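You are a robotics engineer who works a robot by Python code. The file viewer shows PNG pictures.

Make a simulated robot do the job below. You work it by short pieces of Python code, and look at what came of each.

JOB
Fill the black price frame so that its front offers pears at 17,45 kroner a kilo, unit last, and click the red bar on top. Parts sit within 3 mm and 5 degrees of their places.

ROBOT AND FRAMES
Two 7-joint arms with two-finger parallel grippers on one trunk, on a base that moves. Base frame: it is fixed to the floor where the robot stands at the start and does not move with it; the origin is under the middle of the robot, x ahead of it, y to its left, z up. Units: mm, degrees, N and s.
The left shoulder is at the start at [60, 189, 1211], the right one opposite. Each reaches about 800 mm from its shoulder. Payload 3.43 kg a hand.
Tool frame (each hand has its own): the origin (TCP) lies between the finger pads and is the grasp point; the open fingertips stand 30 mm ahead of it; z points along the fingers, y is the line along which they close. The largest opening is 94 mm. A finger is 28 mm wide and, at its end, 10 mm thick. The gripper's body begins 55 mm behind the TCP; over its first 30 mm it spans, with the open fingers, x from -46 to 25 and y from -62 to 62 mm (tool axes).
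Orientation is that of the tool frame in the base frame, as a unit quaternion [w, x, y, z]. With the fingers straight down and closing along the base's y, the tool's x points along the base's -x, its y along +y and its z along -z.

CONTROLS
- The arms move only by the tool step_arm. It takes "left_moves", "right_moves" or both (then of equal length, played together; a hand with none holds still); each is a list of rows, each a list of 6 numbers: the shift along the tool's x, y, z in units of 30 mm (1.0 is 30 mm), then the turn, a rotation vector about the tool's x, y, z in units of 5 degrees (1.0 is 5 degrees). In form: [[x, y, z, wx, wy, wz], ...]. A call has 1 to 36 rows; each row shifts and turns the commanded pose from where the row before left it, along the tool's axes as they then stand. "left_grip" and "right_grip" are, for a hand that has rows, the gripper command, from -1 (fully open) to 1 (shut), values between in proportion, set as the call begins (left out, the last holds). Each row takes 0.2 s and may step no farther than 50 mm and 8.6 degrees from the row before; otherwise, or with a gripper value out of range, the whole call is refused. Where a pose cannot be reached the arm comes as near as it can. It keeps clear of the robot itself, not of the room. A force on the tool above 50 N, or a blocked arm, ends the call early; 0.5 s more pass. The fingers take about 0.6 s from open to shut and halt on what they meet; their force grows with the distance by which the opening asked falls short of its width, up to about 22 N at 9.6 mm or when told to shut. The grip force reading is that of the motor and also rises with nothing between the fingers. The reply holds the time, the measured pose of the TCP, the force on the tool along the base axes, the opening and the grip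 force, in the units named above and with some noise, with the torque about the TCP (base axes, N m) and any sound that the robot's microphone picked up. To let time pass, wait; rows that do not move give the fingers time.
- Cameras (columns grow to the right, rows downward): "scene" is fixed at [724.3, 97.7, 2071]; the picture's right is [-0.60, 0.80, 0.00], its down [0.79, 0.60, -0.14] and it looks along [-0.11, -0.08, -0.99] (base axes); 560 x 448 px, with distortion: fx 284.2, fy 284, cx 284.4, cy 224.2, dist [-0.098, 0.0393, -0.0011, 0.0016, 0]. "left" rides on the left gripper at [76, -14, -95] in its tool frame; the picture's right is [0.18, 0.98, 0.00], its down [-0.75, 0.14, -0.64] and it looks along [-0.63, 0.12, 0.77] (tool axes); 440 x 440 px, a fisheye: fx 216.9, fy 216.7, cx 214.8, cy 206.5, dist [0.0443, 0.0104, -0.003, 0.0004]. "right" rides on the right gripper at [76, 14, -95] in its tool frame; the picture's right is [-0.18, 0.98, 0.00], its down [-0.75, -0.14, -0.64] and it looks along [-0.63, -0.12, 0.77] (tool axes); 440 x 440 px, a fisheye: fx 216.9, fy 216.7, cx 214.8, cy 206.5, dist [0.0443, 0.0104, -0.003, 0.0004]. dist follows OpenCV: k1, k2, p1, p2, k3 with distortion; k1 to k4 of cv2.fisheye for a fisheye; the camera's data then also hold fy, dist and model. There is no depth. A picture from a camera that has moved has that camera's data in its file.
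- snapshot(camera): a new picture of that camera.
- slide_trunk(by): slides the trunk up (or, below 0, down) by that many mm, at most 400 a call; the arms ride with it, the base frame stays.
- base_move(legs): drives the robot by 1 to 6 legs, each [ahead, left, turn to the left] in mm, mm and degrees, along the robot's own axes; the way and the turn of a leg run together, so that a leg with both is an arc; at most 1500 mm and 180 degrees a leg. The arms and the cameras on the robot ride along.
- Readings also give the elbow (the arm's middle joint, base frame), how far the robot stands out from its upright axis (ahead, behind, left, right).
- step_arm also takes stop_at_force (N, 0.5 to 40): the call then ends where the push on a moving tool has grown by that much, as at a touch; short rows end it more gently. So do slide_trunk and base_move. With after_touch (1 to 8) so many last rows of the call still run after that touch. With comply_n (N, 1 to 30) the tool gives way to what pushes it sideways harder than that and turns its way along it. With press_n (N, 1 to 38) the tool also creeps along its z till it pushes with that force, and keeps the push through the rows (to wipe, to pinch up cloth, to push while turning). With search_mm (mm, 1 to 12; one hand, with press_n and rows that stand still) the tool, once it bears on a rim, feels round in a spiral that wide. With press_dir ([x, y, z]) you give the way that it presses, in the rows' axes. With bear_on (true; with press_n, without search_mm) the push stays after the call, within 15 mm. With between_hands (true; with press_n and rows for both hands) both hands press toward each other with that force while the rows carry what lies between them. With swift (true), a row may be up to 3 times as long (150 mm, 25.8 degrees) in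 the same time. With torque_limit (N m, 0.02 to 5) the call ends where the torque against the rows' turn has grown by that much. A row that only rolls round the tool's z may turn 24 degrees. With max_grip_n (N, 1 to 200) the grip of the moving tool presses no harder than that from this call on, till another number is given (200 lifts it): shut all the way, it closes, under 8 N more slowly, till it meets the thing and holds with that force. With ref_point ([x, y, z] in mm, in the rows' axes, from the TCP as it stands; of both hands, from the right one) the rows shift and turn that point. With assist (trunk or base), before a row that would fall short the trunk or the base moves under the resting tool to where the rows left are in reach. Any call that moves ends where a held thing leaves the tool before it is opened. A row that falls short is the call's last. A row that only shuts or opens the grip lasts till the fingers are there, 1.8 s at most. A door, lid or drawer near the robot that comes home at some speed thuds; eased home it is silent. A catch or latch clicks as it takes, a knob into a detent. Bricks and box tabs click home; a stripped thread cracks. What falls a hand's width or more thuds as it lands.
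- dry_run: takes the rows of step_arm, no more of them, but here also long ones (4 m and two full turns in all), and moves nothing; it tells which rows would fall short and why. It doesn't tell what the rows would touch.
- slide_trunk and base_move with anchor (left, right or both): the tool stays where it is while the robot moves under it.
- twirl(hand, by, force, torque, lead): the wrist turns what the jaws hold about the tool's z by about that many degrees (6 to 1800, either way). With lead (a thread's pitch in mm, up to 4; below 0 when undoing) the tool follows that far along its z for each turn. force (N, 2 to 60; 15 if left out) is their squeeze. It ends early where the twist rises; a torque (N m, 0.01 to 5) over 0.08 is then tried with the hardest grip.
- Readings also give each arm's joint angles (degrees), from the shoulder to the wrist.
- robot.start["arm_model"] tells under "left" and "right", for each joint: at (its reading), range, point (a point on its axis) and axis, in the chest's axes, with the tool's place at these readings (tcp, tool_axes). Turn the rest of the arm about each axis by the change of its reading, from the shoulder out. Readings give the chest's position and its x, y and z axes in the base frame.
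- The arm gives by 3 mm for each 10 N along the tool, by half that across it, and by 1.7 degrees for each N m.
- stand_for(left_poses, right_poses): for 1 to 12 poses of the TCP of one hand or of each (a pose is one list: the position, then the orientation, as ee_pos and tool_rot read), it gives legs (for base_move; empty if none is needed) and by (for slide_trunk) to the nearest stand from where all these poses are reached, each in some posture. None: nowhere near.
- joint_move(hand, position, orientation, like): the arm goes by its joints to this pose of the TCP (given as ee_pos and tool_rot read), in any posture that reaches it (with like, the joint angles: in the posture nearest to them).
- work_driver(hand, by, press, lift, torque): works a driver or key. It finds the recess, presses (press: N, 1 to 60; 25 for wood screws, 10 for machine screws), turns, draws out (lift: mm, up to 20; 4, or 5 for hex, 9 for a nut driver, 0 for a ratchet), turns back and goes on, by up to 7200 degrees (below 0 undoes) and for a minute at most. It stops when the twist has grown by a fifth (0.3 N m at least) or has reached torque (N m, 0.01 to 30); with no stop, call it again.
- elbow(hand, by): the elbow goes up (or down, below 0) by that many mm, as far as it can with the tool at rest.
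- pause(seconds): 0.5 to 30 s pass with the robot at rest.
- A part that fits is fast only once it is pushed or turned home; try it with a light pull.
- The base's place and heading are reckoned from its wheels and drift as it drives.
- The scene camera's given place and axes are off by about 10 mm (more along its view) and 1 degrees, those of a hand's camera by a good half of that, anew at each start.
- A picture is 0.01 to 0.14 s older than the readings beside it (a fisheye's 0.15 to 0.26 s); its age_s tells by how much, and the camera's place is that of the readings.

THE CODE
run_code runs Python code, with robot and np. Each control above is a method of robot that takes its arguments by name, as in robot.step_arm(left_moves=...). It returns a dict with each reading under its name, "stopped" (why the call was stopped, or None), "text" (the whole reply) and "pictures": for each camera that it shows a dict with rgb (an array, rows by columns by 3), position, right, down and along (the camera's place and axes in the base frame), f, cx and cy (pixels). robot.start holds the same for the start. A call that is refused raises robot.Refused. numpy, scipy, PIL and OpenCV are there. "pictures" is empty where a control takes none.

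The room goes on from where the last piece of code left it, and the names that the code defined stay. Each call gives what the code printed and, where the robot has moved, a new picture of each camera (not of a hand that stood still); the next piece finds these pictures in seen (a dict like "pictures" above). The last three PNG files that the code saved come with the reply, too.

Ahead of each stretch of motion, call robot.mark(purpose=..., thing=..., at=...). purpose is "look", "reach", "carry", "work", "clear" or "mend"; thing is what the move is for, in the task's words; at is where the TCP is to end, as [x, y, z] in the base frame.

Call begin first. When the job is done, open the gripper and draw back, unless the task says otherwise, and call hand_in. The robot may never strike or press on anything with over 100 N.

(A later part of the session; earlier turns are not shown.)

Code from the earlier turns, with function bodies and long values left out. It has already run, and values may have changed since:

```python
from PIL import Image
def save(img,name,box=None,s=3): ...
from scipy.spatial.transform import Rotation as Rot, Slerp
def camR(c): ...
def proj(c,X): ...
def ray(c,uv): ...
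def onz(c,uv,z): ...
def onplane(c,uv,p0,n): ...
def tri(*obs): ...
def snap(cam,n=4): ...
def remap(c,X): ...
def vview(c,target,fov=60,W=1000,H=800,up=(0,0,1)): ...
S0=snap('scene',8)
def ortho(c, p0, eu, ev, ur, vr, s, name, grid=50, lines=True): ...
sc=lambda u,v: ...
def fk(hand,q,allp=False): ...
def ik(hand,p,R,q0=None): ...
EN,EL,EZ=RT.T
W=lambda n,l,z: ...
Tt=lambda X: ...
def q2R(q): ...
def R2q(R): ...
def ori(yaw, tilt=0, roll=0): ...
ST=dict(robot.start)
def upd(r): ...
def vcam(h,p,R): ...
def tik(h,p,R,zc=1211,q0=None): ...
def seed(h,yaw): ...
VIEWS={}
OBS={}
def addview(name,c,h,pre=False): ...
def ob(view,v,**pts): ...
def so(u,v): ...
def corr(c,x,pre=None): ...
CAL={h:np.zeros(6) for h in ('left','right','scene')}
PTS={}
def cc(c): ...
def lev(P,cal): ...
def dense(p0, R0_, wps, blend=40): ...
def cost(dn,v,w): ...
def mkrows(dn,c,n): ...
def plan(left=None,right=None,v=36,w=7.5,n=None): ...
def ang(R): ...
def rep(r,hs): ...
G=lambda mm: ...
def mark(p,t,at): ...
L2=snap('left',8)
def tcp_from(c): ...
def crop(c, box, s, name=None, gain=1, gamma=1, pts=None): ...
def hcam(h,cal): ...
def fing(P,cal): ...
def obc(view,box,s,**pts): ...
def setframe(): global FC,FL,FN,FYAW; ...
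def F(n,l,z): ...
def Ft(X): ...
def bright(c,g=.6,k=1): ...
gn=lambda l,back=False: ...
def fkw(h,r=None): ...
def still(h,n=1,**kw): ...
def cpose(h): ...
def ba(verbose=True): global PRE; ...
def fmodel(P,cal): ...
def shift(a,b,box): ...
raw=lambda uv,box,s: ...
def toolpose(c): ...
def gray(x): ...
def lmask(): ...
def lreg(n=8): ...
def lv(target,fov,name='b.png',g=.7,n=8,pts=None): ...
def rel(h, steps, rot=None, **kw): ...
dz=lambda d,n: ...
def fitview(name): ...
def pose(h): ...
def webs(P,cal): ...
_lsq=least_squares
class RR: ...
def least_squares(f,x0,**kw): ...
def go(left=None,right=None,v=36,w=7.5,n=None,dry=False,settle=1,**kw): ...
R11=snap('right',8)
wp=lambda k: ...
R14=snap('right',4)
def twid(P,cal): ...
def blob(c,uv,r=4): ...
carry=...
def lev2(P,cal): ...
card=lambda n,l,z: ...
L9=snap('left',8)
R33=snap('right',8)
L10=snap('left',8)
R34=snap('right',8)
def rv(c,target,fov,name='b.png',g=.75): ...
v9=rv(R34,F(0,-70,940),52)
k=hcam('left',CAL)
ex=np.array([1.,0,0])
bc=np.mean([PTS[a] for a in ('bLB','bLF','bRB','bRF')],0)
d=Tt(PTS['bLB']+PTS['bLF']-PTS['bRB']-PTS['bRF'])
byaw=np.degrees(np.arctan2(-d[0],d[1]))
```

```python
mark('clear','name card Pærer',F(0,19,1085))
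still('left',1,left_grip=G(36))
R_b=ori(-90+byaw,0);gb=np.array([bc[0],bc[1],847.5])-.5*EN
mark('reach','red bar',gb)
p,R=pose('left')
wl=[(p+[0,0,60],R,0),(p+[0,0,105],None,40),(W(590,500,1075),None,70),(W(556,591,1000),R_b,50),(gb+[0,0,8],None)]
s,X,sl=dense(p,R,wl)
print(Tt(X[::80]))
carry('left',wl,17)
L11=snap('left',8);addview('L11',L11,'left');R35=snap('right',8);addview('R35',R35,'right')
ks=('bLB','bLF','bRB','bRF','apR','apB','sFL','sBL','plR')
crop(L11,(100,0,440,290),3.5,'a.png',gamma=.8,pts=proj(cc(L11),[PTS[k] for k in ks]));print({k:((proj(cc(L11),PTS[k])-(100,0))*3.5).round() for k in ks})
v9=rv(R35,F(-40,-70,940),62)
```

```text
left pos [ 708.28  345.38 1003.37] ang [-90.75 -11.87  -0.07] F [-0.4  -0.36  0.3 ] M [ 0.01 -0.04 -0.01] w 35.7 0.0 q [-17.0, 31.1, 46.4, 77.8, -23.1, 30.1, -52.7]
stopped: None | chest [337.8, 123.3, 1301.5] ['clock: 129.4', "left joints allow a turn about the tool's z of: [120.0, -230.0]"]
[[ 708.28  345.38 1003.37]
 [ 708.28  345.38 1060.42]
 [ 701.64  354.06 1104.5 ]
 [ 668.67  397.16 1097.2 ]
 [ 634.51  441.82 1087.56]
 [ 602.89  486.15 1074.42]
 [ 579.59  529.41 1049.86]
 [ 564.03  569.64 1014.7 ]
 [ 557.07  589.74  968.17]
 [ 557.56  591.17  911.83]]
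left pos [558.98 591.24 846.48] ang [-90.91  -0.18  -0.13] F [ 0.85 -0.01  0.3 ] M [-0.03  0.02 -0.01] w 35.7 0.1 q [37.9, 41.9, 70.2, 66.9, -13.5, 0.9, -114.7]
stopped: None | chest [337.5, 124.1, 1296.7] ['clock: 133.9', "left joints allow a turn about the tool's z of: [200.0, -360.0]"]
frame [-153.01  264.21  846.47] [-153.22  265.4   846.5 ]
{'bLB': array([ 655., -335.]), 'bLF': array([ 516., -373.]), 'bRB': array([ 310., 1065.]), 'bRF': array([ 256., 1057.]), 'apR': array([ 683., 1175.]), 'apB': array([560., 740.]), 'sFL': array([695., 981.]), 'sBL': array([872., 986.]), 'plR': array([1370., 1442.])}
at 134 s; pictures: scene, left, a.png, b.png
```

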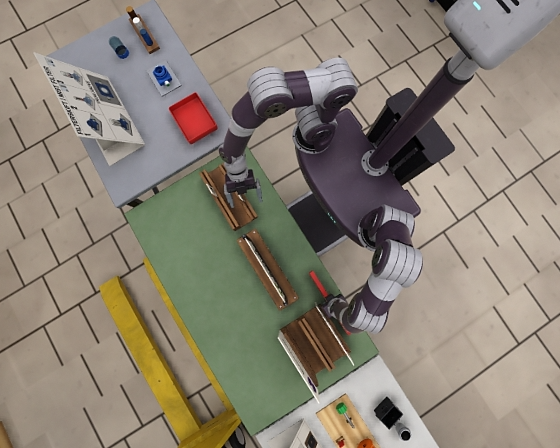

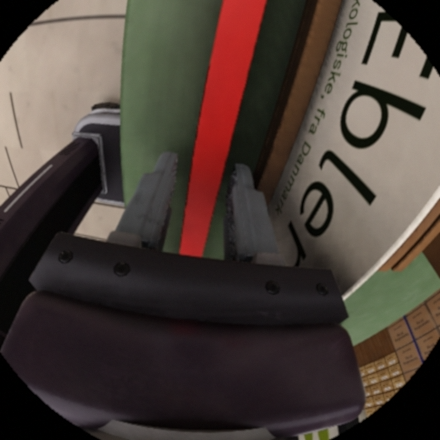

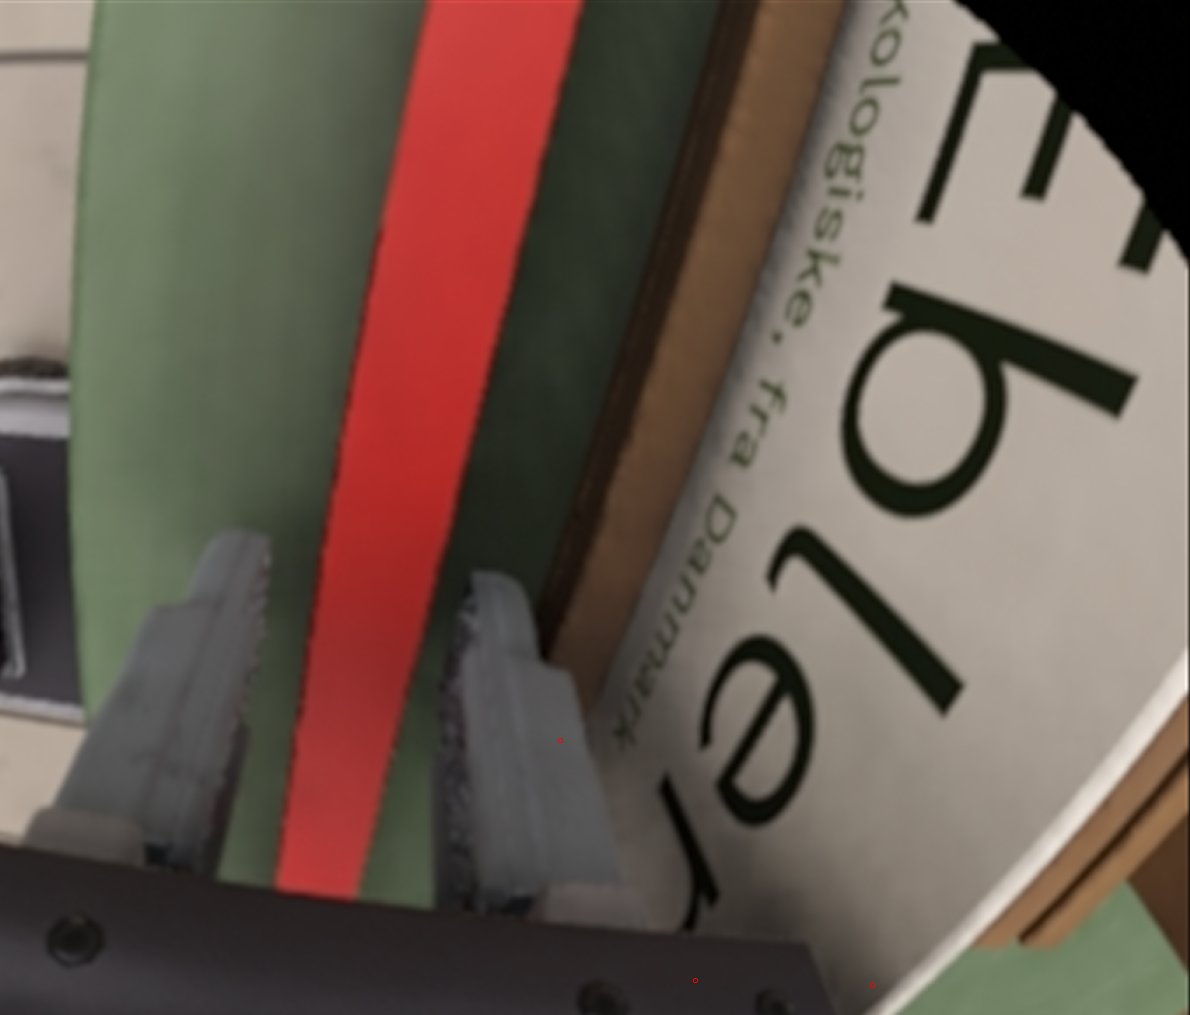

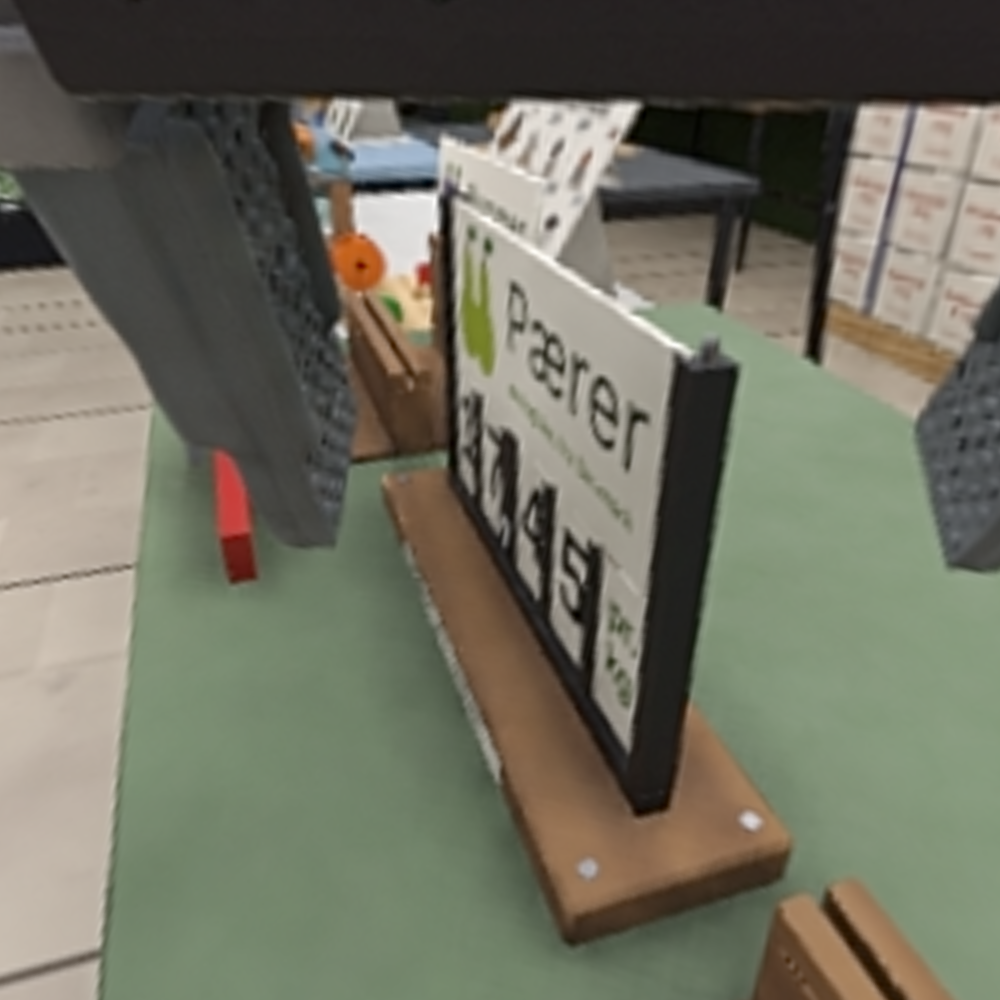

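```python
r=still('left',2,left_grip=1)
L12=snap('left',6);addview('L12',L12,'left');pb0=pose('left')[0]
if 14<ST['left_width']<19 and np.linalg.norm(ST['left_ft_force'])<5:
    mark('carry','red bar',F(0,0,1067))
    p,R=pose('left')
    wl=[(p+[0,0,170],None,75),(W(640,395,1128),None,60),(F(0,0,1128),ori(-90+FYAW,ang(R)[1]),32),(F(0,0,1093),None)]
    s,X,sl=dense(p,R,wl);Y=Ft(X);print(Y[(Y[:,0]>-30)&(Y[:,0]<-6),2].min()-44.2,Tt(X)[Tt(X)[:,2]<975,0].max())
    carry('left',wl,17)
    L13=snap('left',8);addview('L13',L13,'left');R36=snap('right',8);addview('R36',R36,'right')
    crop(L13,(120,0,320,270),4.5,'a.png',gamma=.7,pts=proj(cc(L13),[wp(k) for k in ('sBL','sFL','sBR','sFR')]))
    crop(R36,(150,55,300,260),6,'b.png',gamma=.65,pts=proj(cc(R36),[wp(k) for k in ('sBR','sFR','sFL','studL','studR')]));
```

```text
left pos [559.58 590.85 846.51] ang [-90.91  -0.2   -0.12] F [ 0.38 -1.03  0.2 ] M [0.01 0.05 0.03] w 17.4 21.9 q [37.7, 41.8, 70.3, 66.7, -13.5, 1.1, -114.6]
stopped: None | chest [337.6, 124.1, 1296.7] ['clock: 134.6', "left joints allow a turn about the tool's z of: [200.0, -360.0]"]
1076.614698828428 560.9865454669554
left pos [ 706.27  324.55 1087.  ] ang [-90.9   -0.08   0.03] F [ 0.91  0.44 -0.9 ] M [-0.01 -0.01 -0.01] w 17.4 21.6 q [-14.0, 23.3, 31.0, 94.8, -0.2, 30.9, -76.2]
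stopped: None | chest [337.1, 123.3, 1295.9] ['clock: 138.9', "left joints allow a turn about the tool's z of: [90.0, -240.0]"]
frame [  -2.12   -0.23 1086.9 ] [  -2.16    0.58 1087.1 ]
at 139 s; pictures: scene, left, a.png, b.png
```

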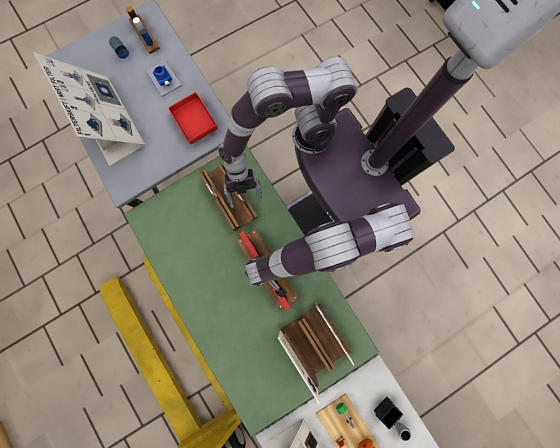

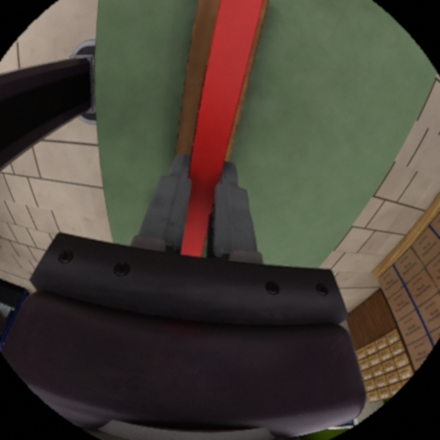

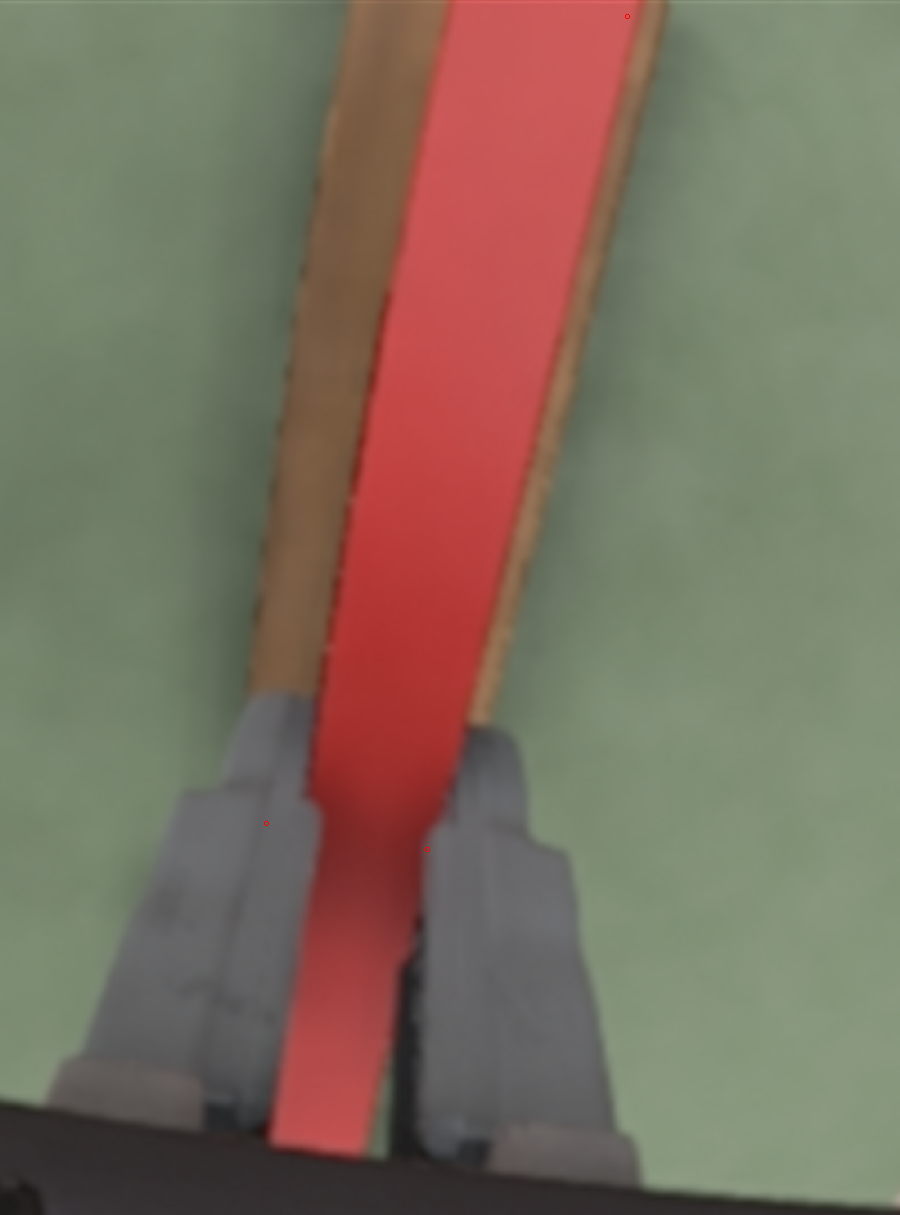

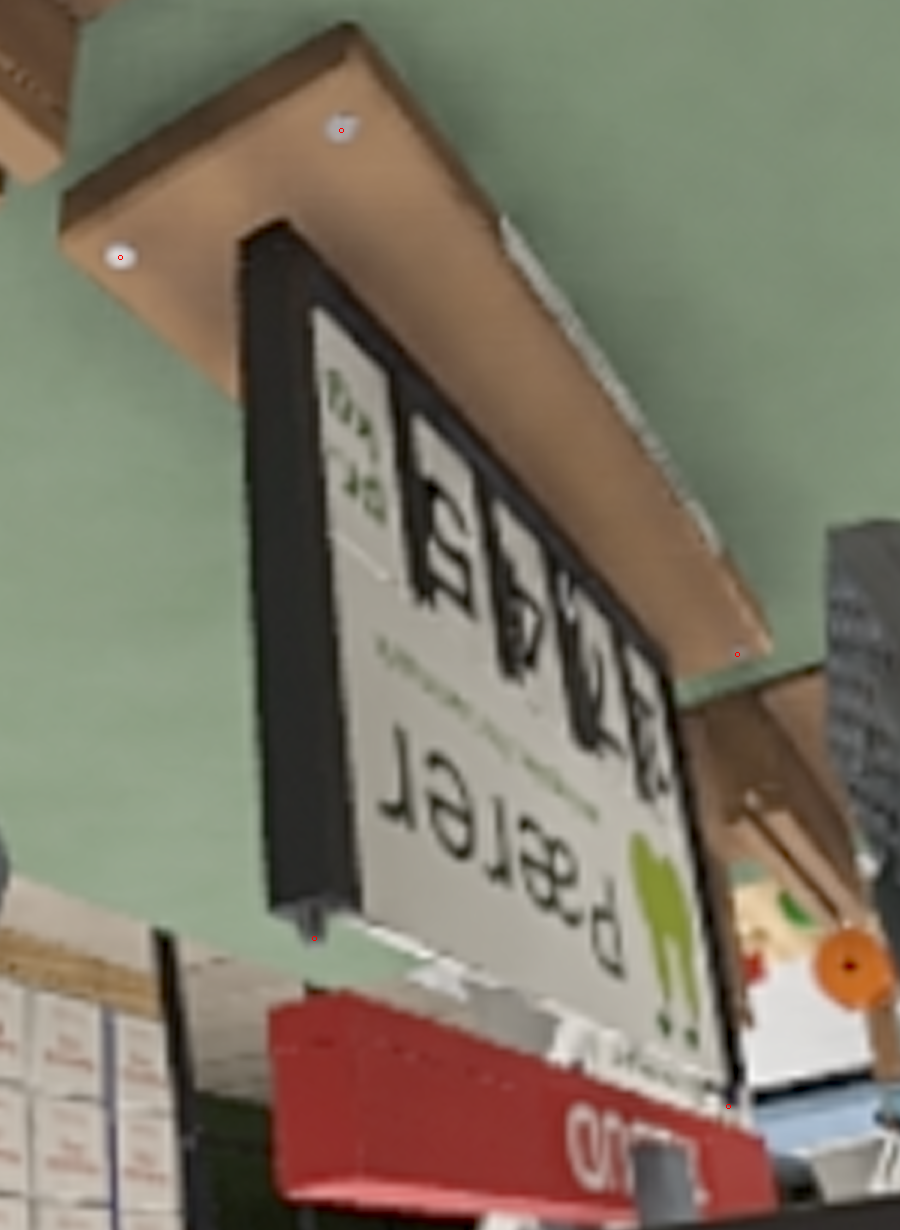

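```python
def regR(name,stud):
    c=VIEWS[name]
    for k in ('sFR','sBR'): OBS[(name,k)]=blob(c,proj(cc(c),PTS[k]))
    if stud is not None: OBS[(name,'studR')]=stud
    fitview(name);return cc(c)
c2=regR('R36',raw((314,938),(150,55),6))
def barfit(c2,U,n0,sn=.6):
    M=np.array([[8.7,-155,0],[-8.7,-155,0],[8.7,-155,34.8],[-8.7,-155,34.8],[-8.7,155,0]])[:len(U)]
    def f(x):
        Y=Rot.from_euler('zx',x[3:5],degrees=True).apply(M)+x[:3]
        return np.r_[(proj(c2,np.array([F(*y) for y in Y]))-U).ravel()/.3,(x[0]-n0)/sn,x[1]/2,x[3]/.12,x[4]/.3]
    r=_lsq(f,[n0,0,1040,0,0]);print('bar n,l,z,yaw,pitch',r.x,'res',r.fun[:-4]*.3);return r.x
U=np.array([raw(u,(150,55),6) for u in ((268,1007),(343,991),(285,1198),(358,1184),(765,1137))])
barfit(c2,U,-2.1);barfit(c2,U,-1,.1)
def edges(c,z,ls,nr,ch):
    out=[]
    for l in ls:
        n=np.arange(nr[0],nr[1],.1);X=np.array([[F(a,l+b,z) for a in n] for b in np.arange(-6,7,1.)]);a=remap(c,X).mean(0);g=np.abs(np.gradient(ch(a)));g=np.clip(g-.4*g.max(),0,None);out.append((g*n).sum()/g.sum())
    return np.array(out)
rg=lambda a:a[:,0]-a[:,1]
for nm in ('L7','L8','L13'):
    c=cc(VIEWS[nm]);e1=edges(c,824,(-70,-20,40,100,145),(-58,-38),rg);e2=edges(c,824,(-70,-20,40,100,145),(44,58),rg);print(nm,Ft(toolpose(VIEWS[nm])[0]),ang(toolpose(VIEWS[nm])[1]),e1,e2,(e1+e2)/2)
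c=cc(L13);zt=toolpose(L13)[0][2]-9.6
e1=edges(c,zt,(30,55,85),(-16,-6),rg);e2=edges(c,zt,(30,55,85),(3,8.2),rg);print(e1,e2,(e1+e2)/2)
```

```text
R36 pv [ 0.02  0.03  0.39 -0.03  0.    0.01] res [-0.    0.12  0.01 -0.06 -0.   -0.04] tool [ -79.7  -258.83 1069.27] [67.84 30.21  0.13]
bar n,l,z,yaw,pitch [  -2.81   -0.4  1044.13   -0.14   -0.38] res [-0.06  0.96  0.17  0.44 -0.75 -0.76  0.36 -0.58  0.23  0.05]
bar n,l,z,yaw,pitch [  -1.05    2.28 1043.57   -0.12   -0.35] res [ 0.01  1.15  0.07  0.68 -0.71 -0.96  0.22 -0.76 -0.21  0.09]
L7 [   2.42   18.63 1114.73] [-90.69 -11.96  -0.14] [-47.01 -49.33 -49.95 -49.83 -49.69] [53.25 50.2  50.12 49.71 49.91] [ 3.12  0.43  0.09 -0.06  0.11]
L8 [   0.65   19.29 1100.85] [-90.66 -12.03  -0.11] [-46.52 -48.93 -49.79 -49.78 -49.84] [55.39 50.58 50.25 50.26 50.15] [4.43 0.82 0.23 0.24 0.15]
L13 [  -2.12   -0.23 1086.9 ] [-90.86  -0.07  -0.01] [-50.32 -50.36 -50.91 -50.82 -50.65] [48.61 48.96 48.65 48.36 48.5 ] [-0.85 -0.7  -1.13 -1.23 -1.07]
[-11.18 -11.14 -11.13] [6.59 6.7  6.77] [-2.29 -2.22 -2.18]
at 139 s; pictures: none, as the robot has not moved
```

```python
r=rel('left',[(.8,-.3,-3),(.4,-.1,-3),(0,0,-2),(0,0,-1.5),(0,0,-1),(0,0,0)],stop_at_force=3)
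L14=snap('left',8);addview('L14',L14,'left');R37=snap('right',8);addview('R37',R37,'right')
def basechk(nm):
    c=cc(VIEWS[nm]);e1=edges(c,824,(-20,40,100,140),(-58,-38),rg);e2=edges(c,824,(-20,40,100,140),(45,58),rg);print(nm,Ft(toolpose(VIEWS[nm])[0]),ang(toolpose(VIEWS[nm])[1]),e1,e2,(e1+e2)/2)
basechk('L14')
c2=regR('R37',None)
crop(R37,(180,190,290,260),10,'b.png',gamma=.7,pts=proj(c2,[PTS['studR']]));
```

```text
left pos [ 708.15  324.63 1076.35] ang [-90.85  -0.09   0.04] F [-0.52 -0.62 -0.8 ] M [-0.01 -0.    0.04] w 17.4 22.1 q [-14.1, 24.7, 31.4, 93.9, -0.3, 29.9, -76.1]
stopped: None | chest [337.1, 123.2, 1295.9] ['clock: 140.3', "left joints allow a turn about the tool's z of: [90.0, -240.0]"]
frame [  -0.26    0.28 1076.35] [   0.09   -0.28 1076.4 ]
L14 [  -0.61    0.85 1076.29] [-90.76  -0.09   0.02] [-50.21 -50.31 -50.26 -50.49] [49.48 49.12 48.78 48.67] [-0.36 -0.59 -0.74 -0.91]
R37 pv [ 0.19  0.21  0.18 -0.03  0.02  0.02] res [ 0.03  0.07 -0.   -0.04] tool [ -79.89 -258.94 1069.53] [67.85 30.22  0.14]
at 140 s; pictures: scene, left, b.png
```

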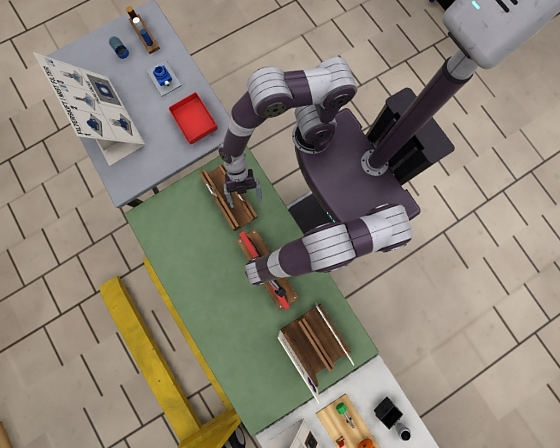

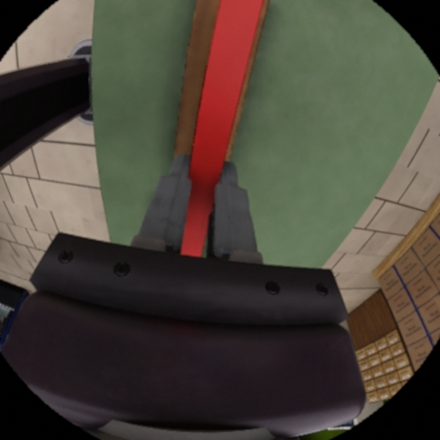

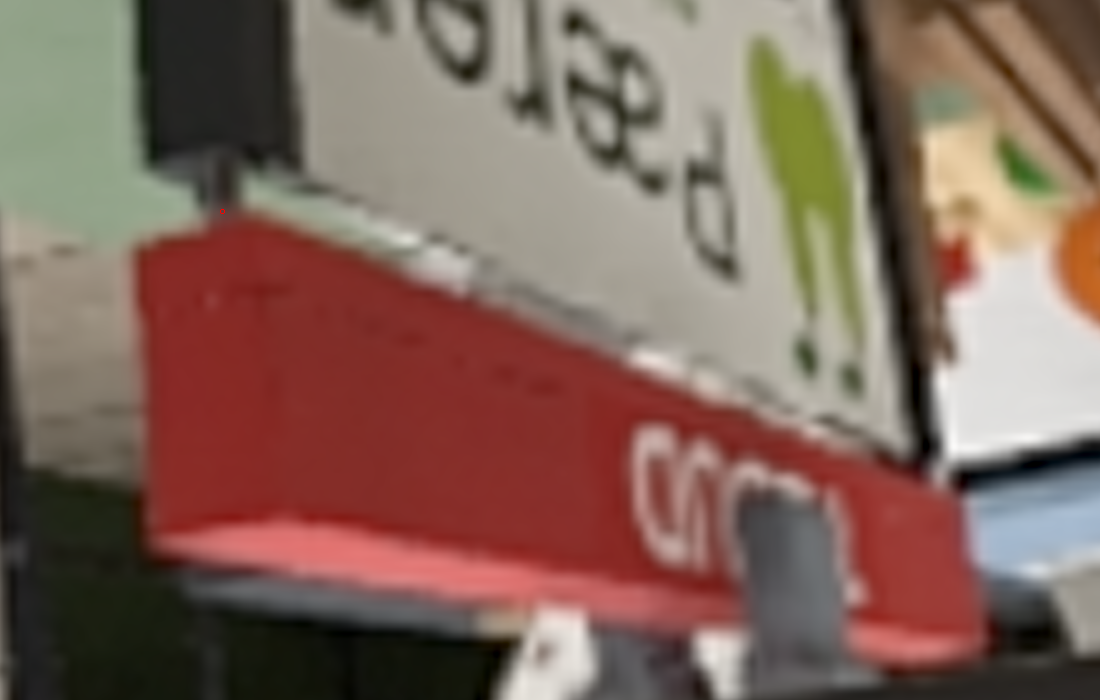

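```python
c2=regR('R37',raw((222,212),(180,190),10))
U=np.array([raw(u,(180,190),10) for u in ((131,246),(250,214),(151,545),(275,521),(957,492))])
barfit(c2,U,0,.4)
```

```text
R37 pv [ 0.19  0.16  0.23 -0.03  0.02  0.02] res [ 0.03  0.08 -0.01 -0.04  0.   -0.01] tool [ -79.87 -258.91 1069.46] [67.86 30.22  0.14]
bar n,l,z,yaw,pitch [  -0.13    1.25 1031.88   -0.09   -0.65] res [-0.3   0.42  0.12  0.21 -0.26 -0.32  0.22 -0.39  0.24  0.23]
at 140 s; pictures: none, as the robot has not moved
```

```python
r=rel('left',[(0,-.6,-.7)]+dz(1.3,16),stop_at_force=5)
R38=snap('right',8);addview('R38',R38,'right');c2=regR('R38',None)
crop(R38,(180,185,290,260),10,'b.png',gamma=.7,pts=proj(c2,[PTS['studR']]));
```

```text
left pos [ 708.73  323.1  1068.85] ang [-90.86  -0.2    0.  ] F [0.92 2.14 0.  ] M [ 0.08  0.01 -0.02] w 17.4 21.9 q [-14.2, 26.0, 31.8, 93.2, -0.5, 29.1, -75.7]
stopped: stopped in row 10 (left hand): the force on the tool changed by as much as was asked; the commanded pose now lies on the row's line, as far along as the tool got | chest [337.5, 123.6, 1295.9] ['clock: 142.8', "left joints allow a turn about the tool's z of: [90.0, -240.0]", 'heard: snap', "stopped in row 10 (left hand): the force on the tool changed by as much as was asked; the commanded pose now lies on the row's line, as far along as the tool got"]
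frame [   0.34   -1.23 1068.85] [   0.57   -1.27 1069.6 ]
R38 pv [ 0.09  0.1   0.08 -0.01  0.    0.02] res [ 0.03  0.07 -0.03 -0.06] tool [ -79.73 -258.66 1069.35] [67.85 30.17  0.13]
at 143 s; pictures: scene, left, b.png
```

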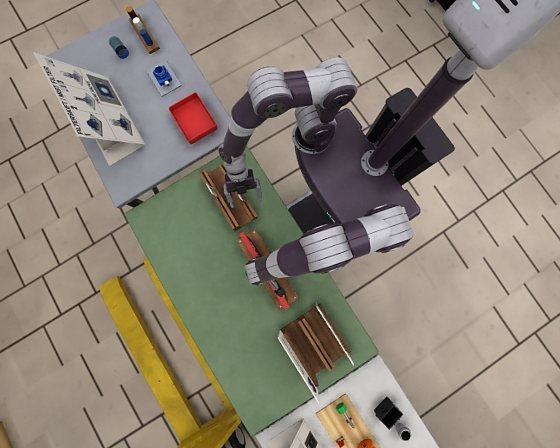

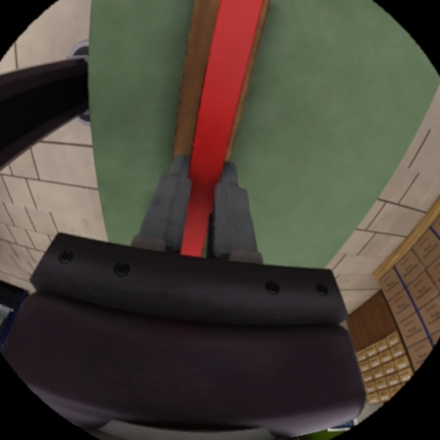

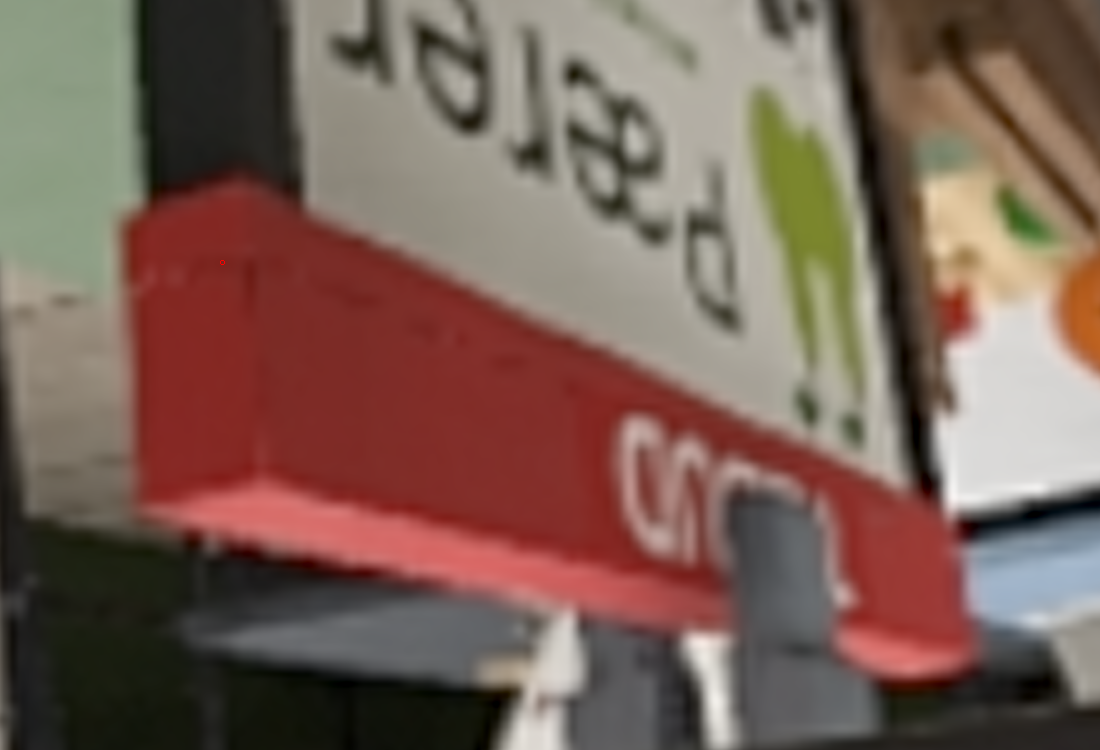

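```python
U=np.array([raw(u,(180,185),10) for u in ((119,217),(240,178),(139,513),(262,480),(950,507))]);barfit(c2,U,0,.4)
mark('work','red bar',F(0,0,1067))
r=rel('left',[(0,.4,-1.2)]+dz(1.2,8),stop_at_force=16)
R39=snap('right',8);addview('R39',R39,'right');c2=regR('R39',None)
crop(R39,(180,185,290,260),10,'b.png',gamma=.7,pts=proj(c2,[F(-8.7,l,1022.5) for l in np.linspace(-155,155,7)]+[F(8.7,-155,1022.5)]));
```

```text
bar n,l,z,yaw,pitch [  -0.12    0.05 1022.39   -0.1    -0.5 ] res [-0.13  0.26 -0.03  0.49 -0.26 -0.65  0.22 -0.13  0.28  0.15]
left pos [ 708.75  323.12 1068.77] ang [-90.87  -0.16   0.11] F [ 0.61  0.65 -1.  ] M [ 0.05 -0.05 -0.04] w 17.4 21.7 q [-14.2, 25.9, 31.8, 93.2, -0.5, 28.9, -75.7]
stopped: stopped in row 8 (left hand): the force on the tool changed by as much as was asked; the commanded pose now lies on the row's line, as far along as the tool got | chest [337.2, 123.7, 1295.7] ['clock: 144.8', "left joints allow a turn about the tool's z of: [90.0, -240.0]", "stopped in row 8 (left hand): the force on the tool changed by as much as was asked; the commanded pose now lies on the row's line, as far along as the tool got"]
frame [   0.36   -1.22 1068.77] [   0.57   -1.27 1069.5 ]
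R39 pv [-0.06 -0.09  0.01  0.01 -0.01  0.  ] res [-0.02  0.05  0.01 -0.06] tool [ -79.69 -258.86 1069.36] [67.85 30.15  0.12]
at 145 s; pictures: scene, b.png
```

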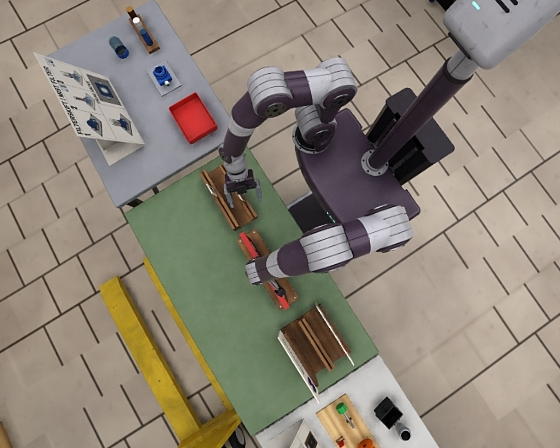

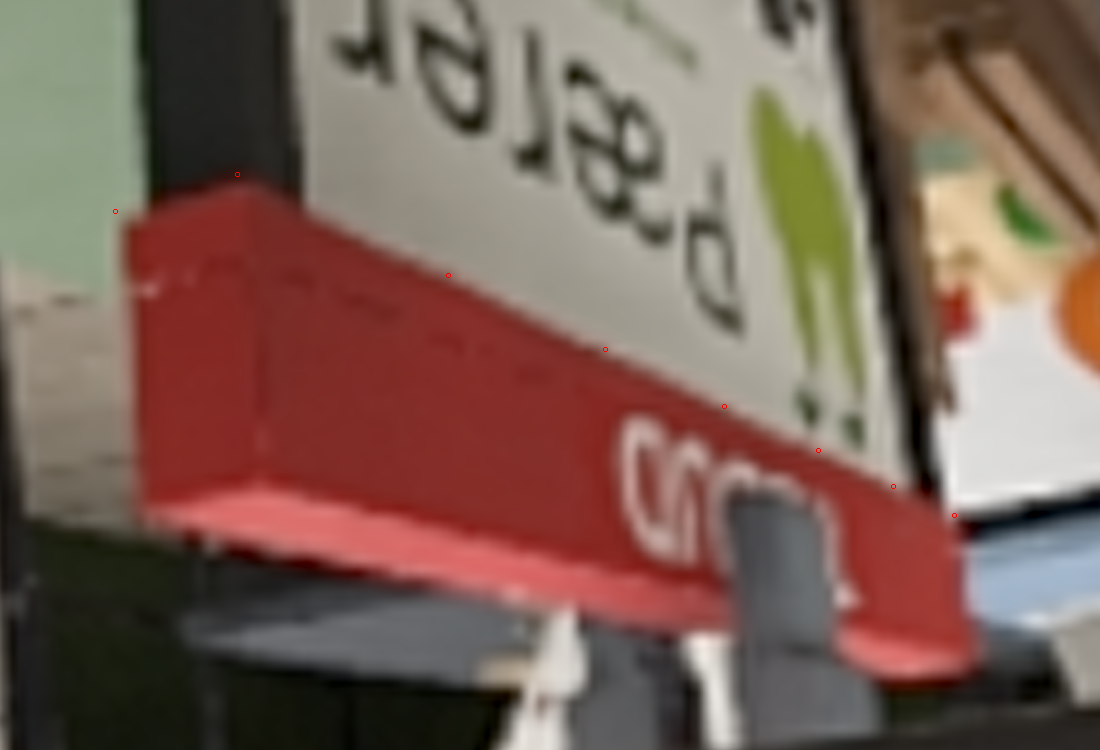

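```python
r=rel('left',[(0,0,.9),(0,0,.9),(0,0,0),(0,0,0),(0,0,0)])
print(r['text'])
R40=snap('right',8);addview('R40',R40,'right');c2=regR('R40',None)
crop(R40,(180,185,290,260),10,'b.png',gamma=.7,pts=proj(c2,[F(-8.7,l,1022.5) for l in np.linspace(-155,155,7)]+[F(8.7,-155,1022.5)]));
```

```text
left pos [ 708.67  323.08 1068.78] ang [-90.87  -0.16   0.12] F [ 3.93  0.9  -3.6 ] M [ 0.08 -0.05 -0.02] w 17.4 21.8 q [-14.2, 25.7, 31.9, 93.5, -0.5, 28.7, -75.7]
stopped: None | chest [339.2, 123.2, 1295.4] ['clock: 145.9', "left joints allow a turn about the tool's z of: [90.0, -240.0]"]
frame [   0.29   -1.26 1068.78] [   0.48   -1.31 1069.5 ]
clock: 145.9
left_ee_pos: [776.6, 61.1, 1069.5]
left_tool_rot: [0.0, 0.824, 0.567, 0.002]
left_ft_force: [4.0, -0.5, -3.6]
left_mean force: [3.04, -0.85, -3.53]
left_moment: [0.06, -0.08, -0.02]
left_width: 17.4
left_finger_force: 21.8
left_joint angles: [-14.2, 25.7, 31.9, 93.5, -0.5, 28.7, -75.7]
left_elbow: [642.9, 152.3, 1495.4]
right_ee_pos: [610.7, -151.7, 1068.0]
right_tool_rot: [0.238, -0.391, 0.883, 0.107]
right_ft_force: [0.4, -0.8, -0.2]
right_mean force: [0.1, -0.2, 0.21]
right_moment: [0.04, 0.01, -0.01]
right_width: 93.7
right_finger_force: 0.1
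right_joint angles: [15.3, -10.2, 76.0, 92.5, 61.9, 34.5, -139.8]
right_elbow: [435.4, -148.7, 1487.4]
left joints allow a turn about the tool's z of: [90.0, -240.0]
trunk travel left (down, up): [-869.0, 121.0]
robot x, y, heading: [337.7, 124.8, -20.5]
stands out: [483.0, 255.0, 268.0, 314.0]
chest position: [339.2, 123.2, 1295.4]
chest axes: [[0.9367, -0.3501, -0.0022], [0.3501, 0.9367, 0.0003], [0.002, -0.0011, 1.0]]
R40 pv [ 0.15  0.23  0.24 -0.04  0.02  0.02] res [-0.01  0.08  0.03 -0.05] tool [ -79.45 -258.77 1069.49] [67.85 30.21  0.15]
at 146 s; pictures: scene, b.png
```

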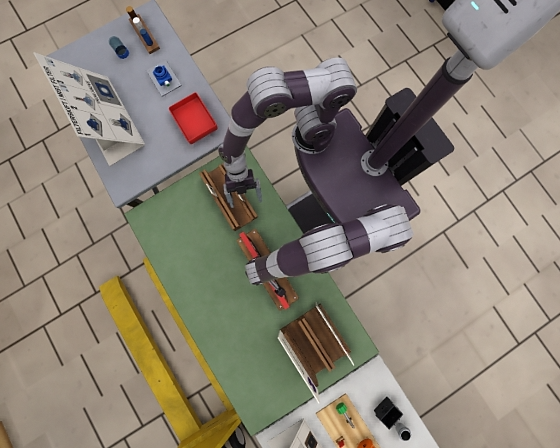

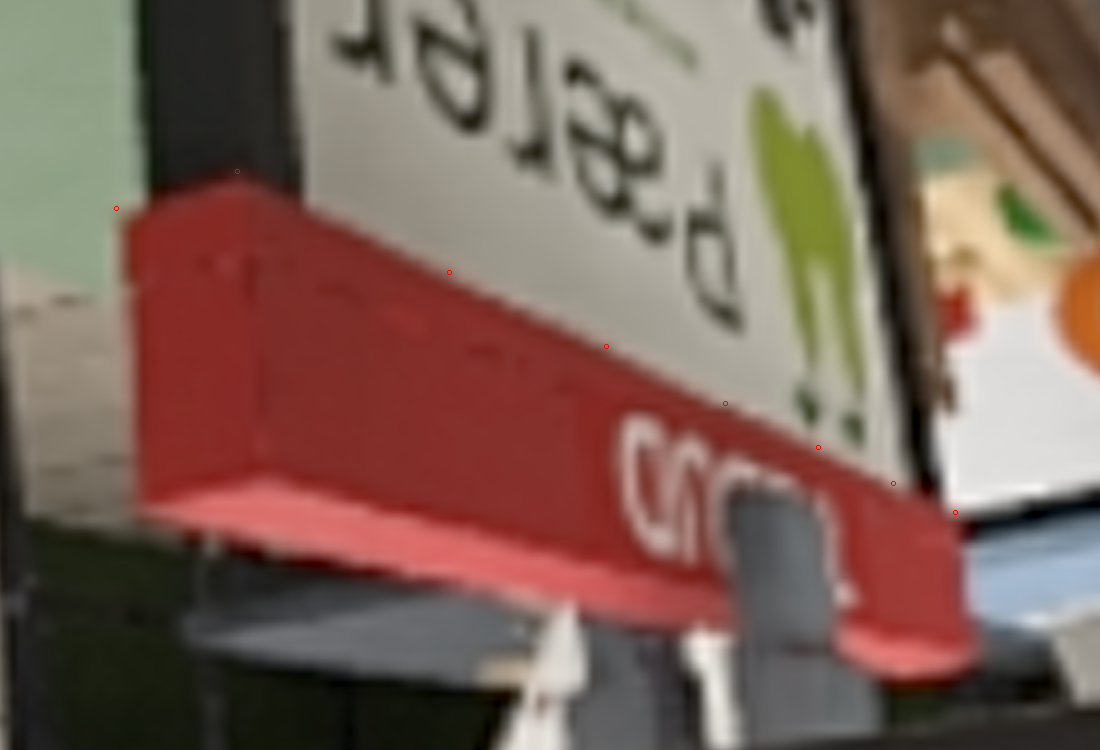

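```python
end=W(545,510,1095)
mark('clear','red bar',end)
still('left',1,left_grip=G(45))
p,R=pose('left')
r=go(left=[(p+[0,0,35],R,0),(p+[0,0,70],None,32),(end,ori(-46,33))],left_grip=-1,n=12,settle=1)
L15=snap('left',8);addview('L15',L15,'left');R41=snap('right',8);addview('R41',R41,'right');S1=snap('scene',8)
vA=rv(L15,F(0,15,935),58,'a.png');c2=regR('R41',None);vB=rv(R41,F(0,-70,950),58,'b.png')
a=crop(S0,(100,60,420,448),2);b=crop(S1,(100,60,420,448),2);im=Image.new('RGB',(a.width*2,a.height));im.paste(a,(0,0));im.paste(b,(a.width,0));im.save('c.png')
```

```text
left pos [ 708.85  323.03 1069.05] ang [-90.87  -0.18   0.09] F [-0.15 -0.48  0.2 ] M [ 0.04 -0.01 -0.04] w 45.4 0.1 q [-14.1, 26.0, 31.8, 93.2, -0.5, 29.0, -75.8]
stopped: None | chest [338.8, 123.1, 1295.6] ['clock: 147.3', "left joints allow a turn about the tool's z of: [90.0, -240.0]"]
left pos [ 544.58  510.95 1094.52] ang [-46.02  33.33  -0.03] F [-1.11  0.13 -0.1 ] M [ 0.03  0.01 -0.02] w 94.0 0.1 q [53.1, -8.6, 60.1, 115.9, 64.2, 37.1, -159.1]
stopped: None | chest [337.1, 124.3, 1294.0] ['clock: 150.5', "left joints allow a turn about the tool's z of: [20.0, -360.0]"]
frame [-165.91  184.37 1093.35] [-166.91  184.26 1095.7 ]
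R41 pv [ 0.03  0.13  0.19 -0.02  0.    0.01] res [-0.02  0.1   0.02 -0.08] tool [ -80.49 -258.2  1069.42] [67.91 30.24  0.01]
at 151 s; pictures: scene, left, a.png, b.png, c.png
```

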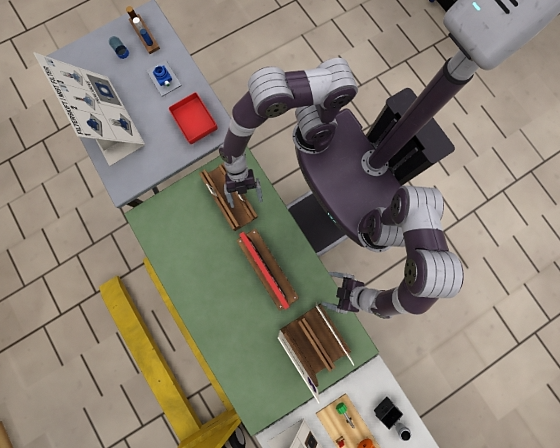

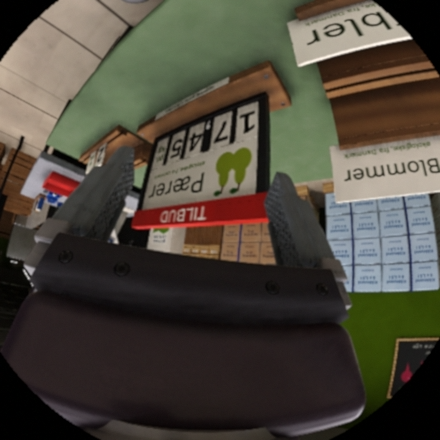

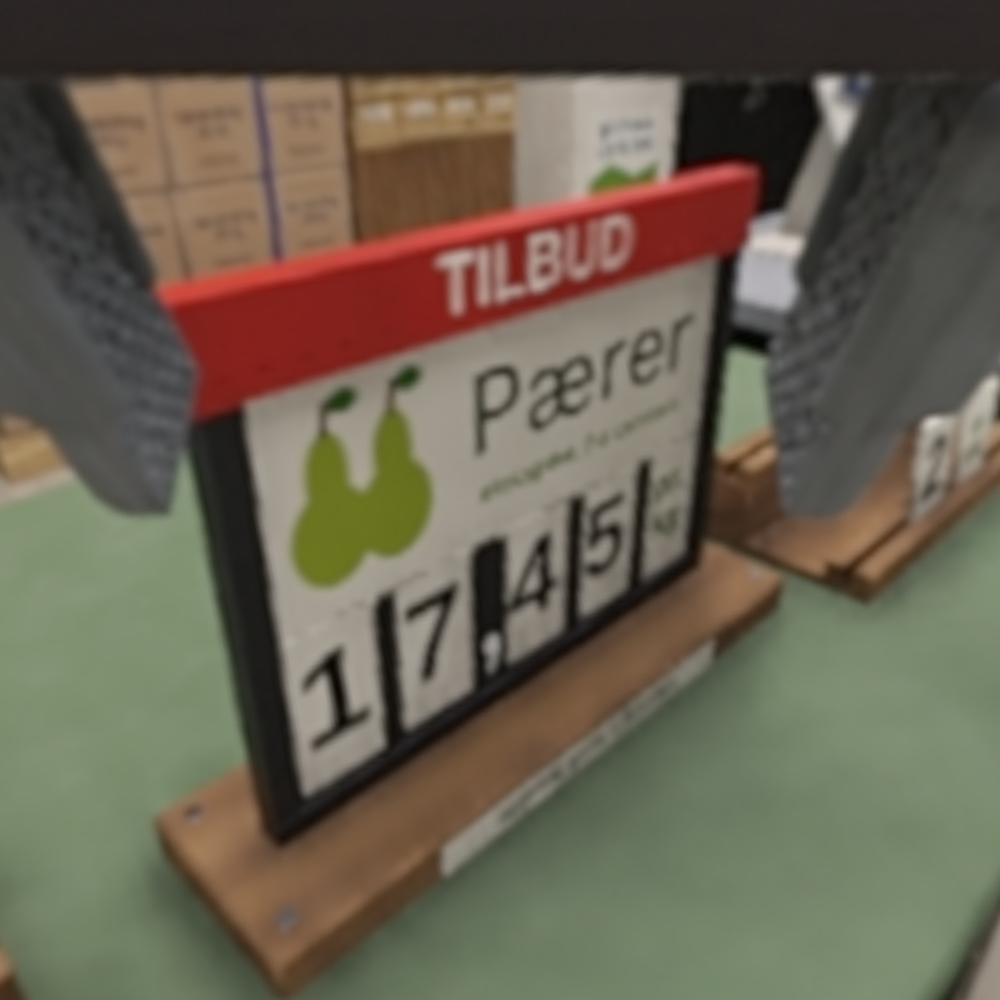

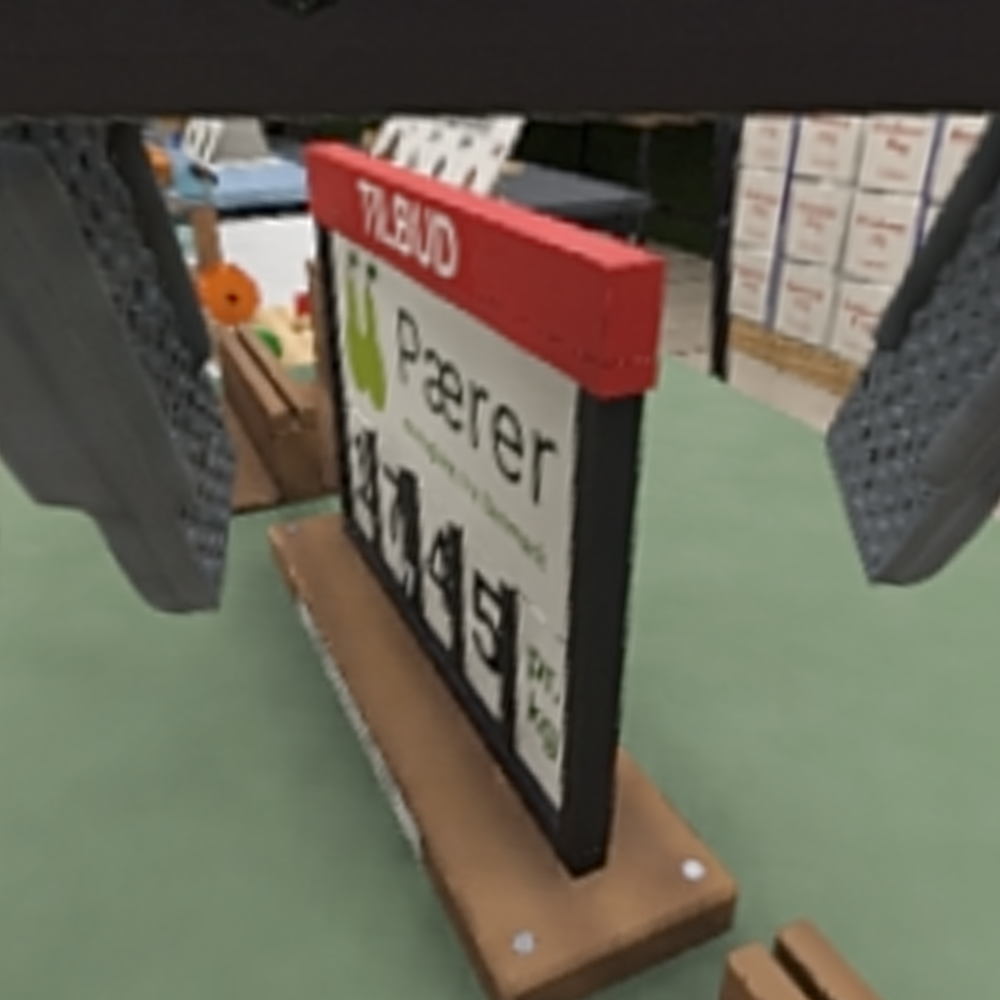

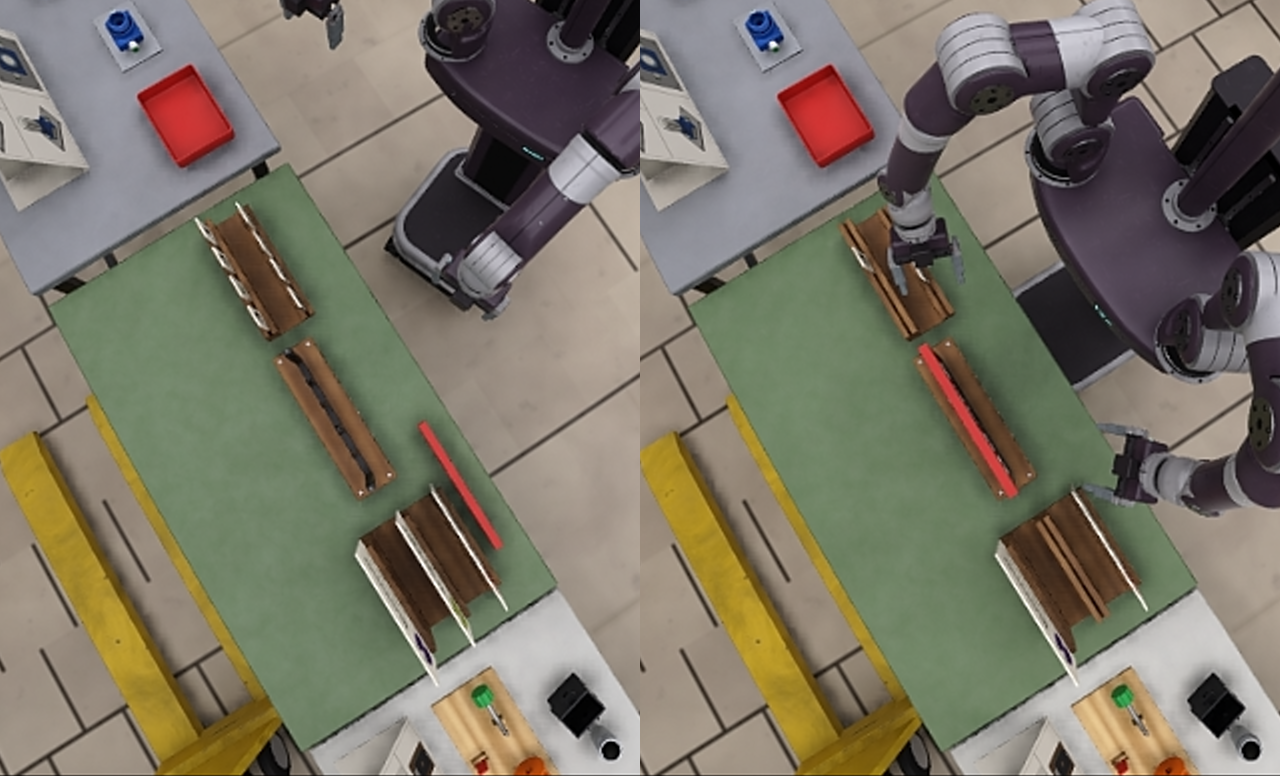

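Request:
hand_in()

```text
Handed in.
```

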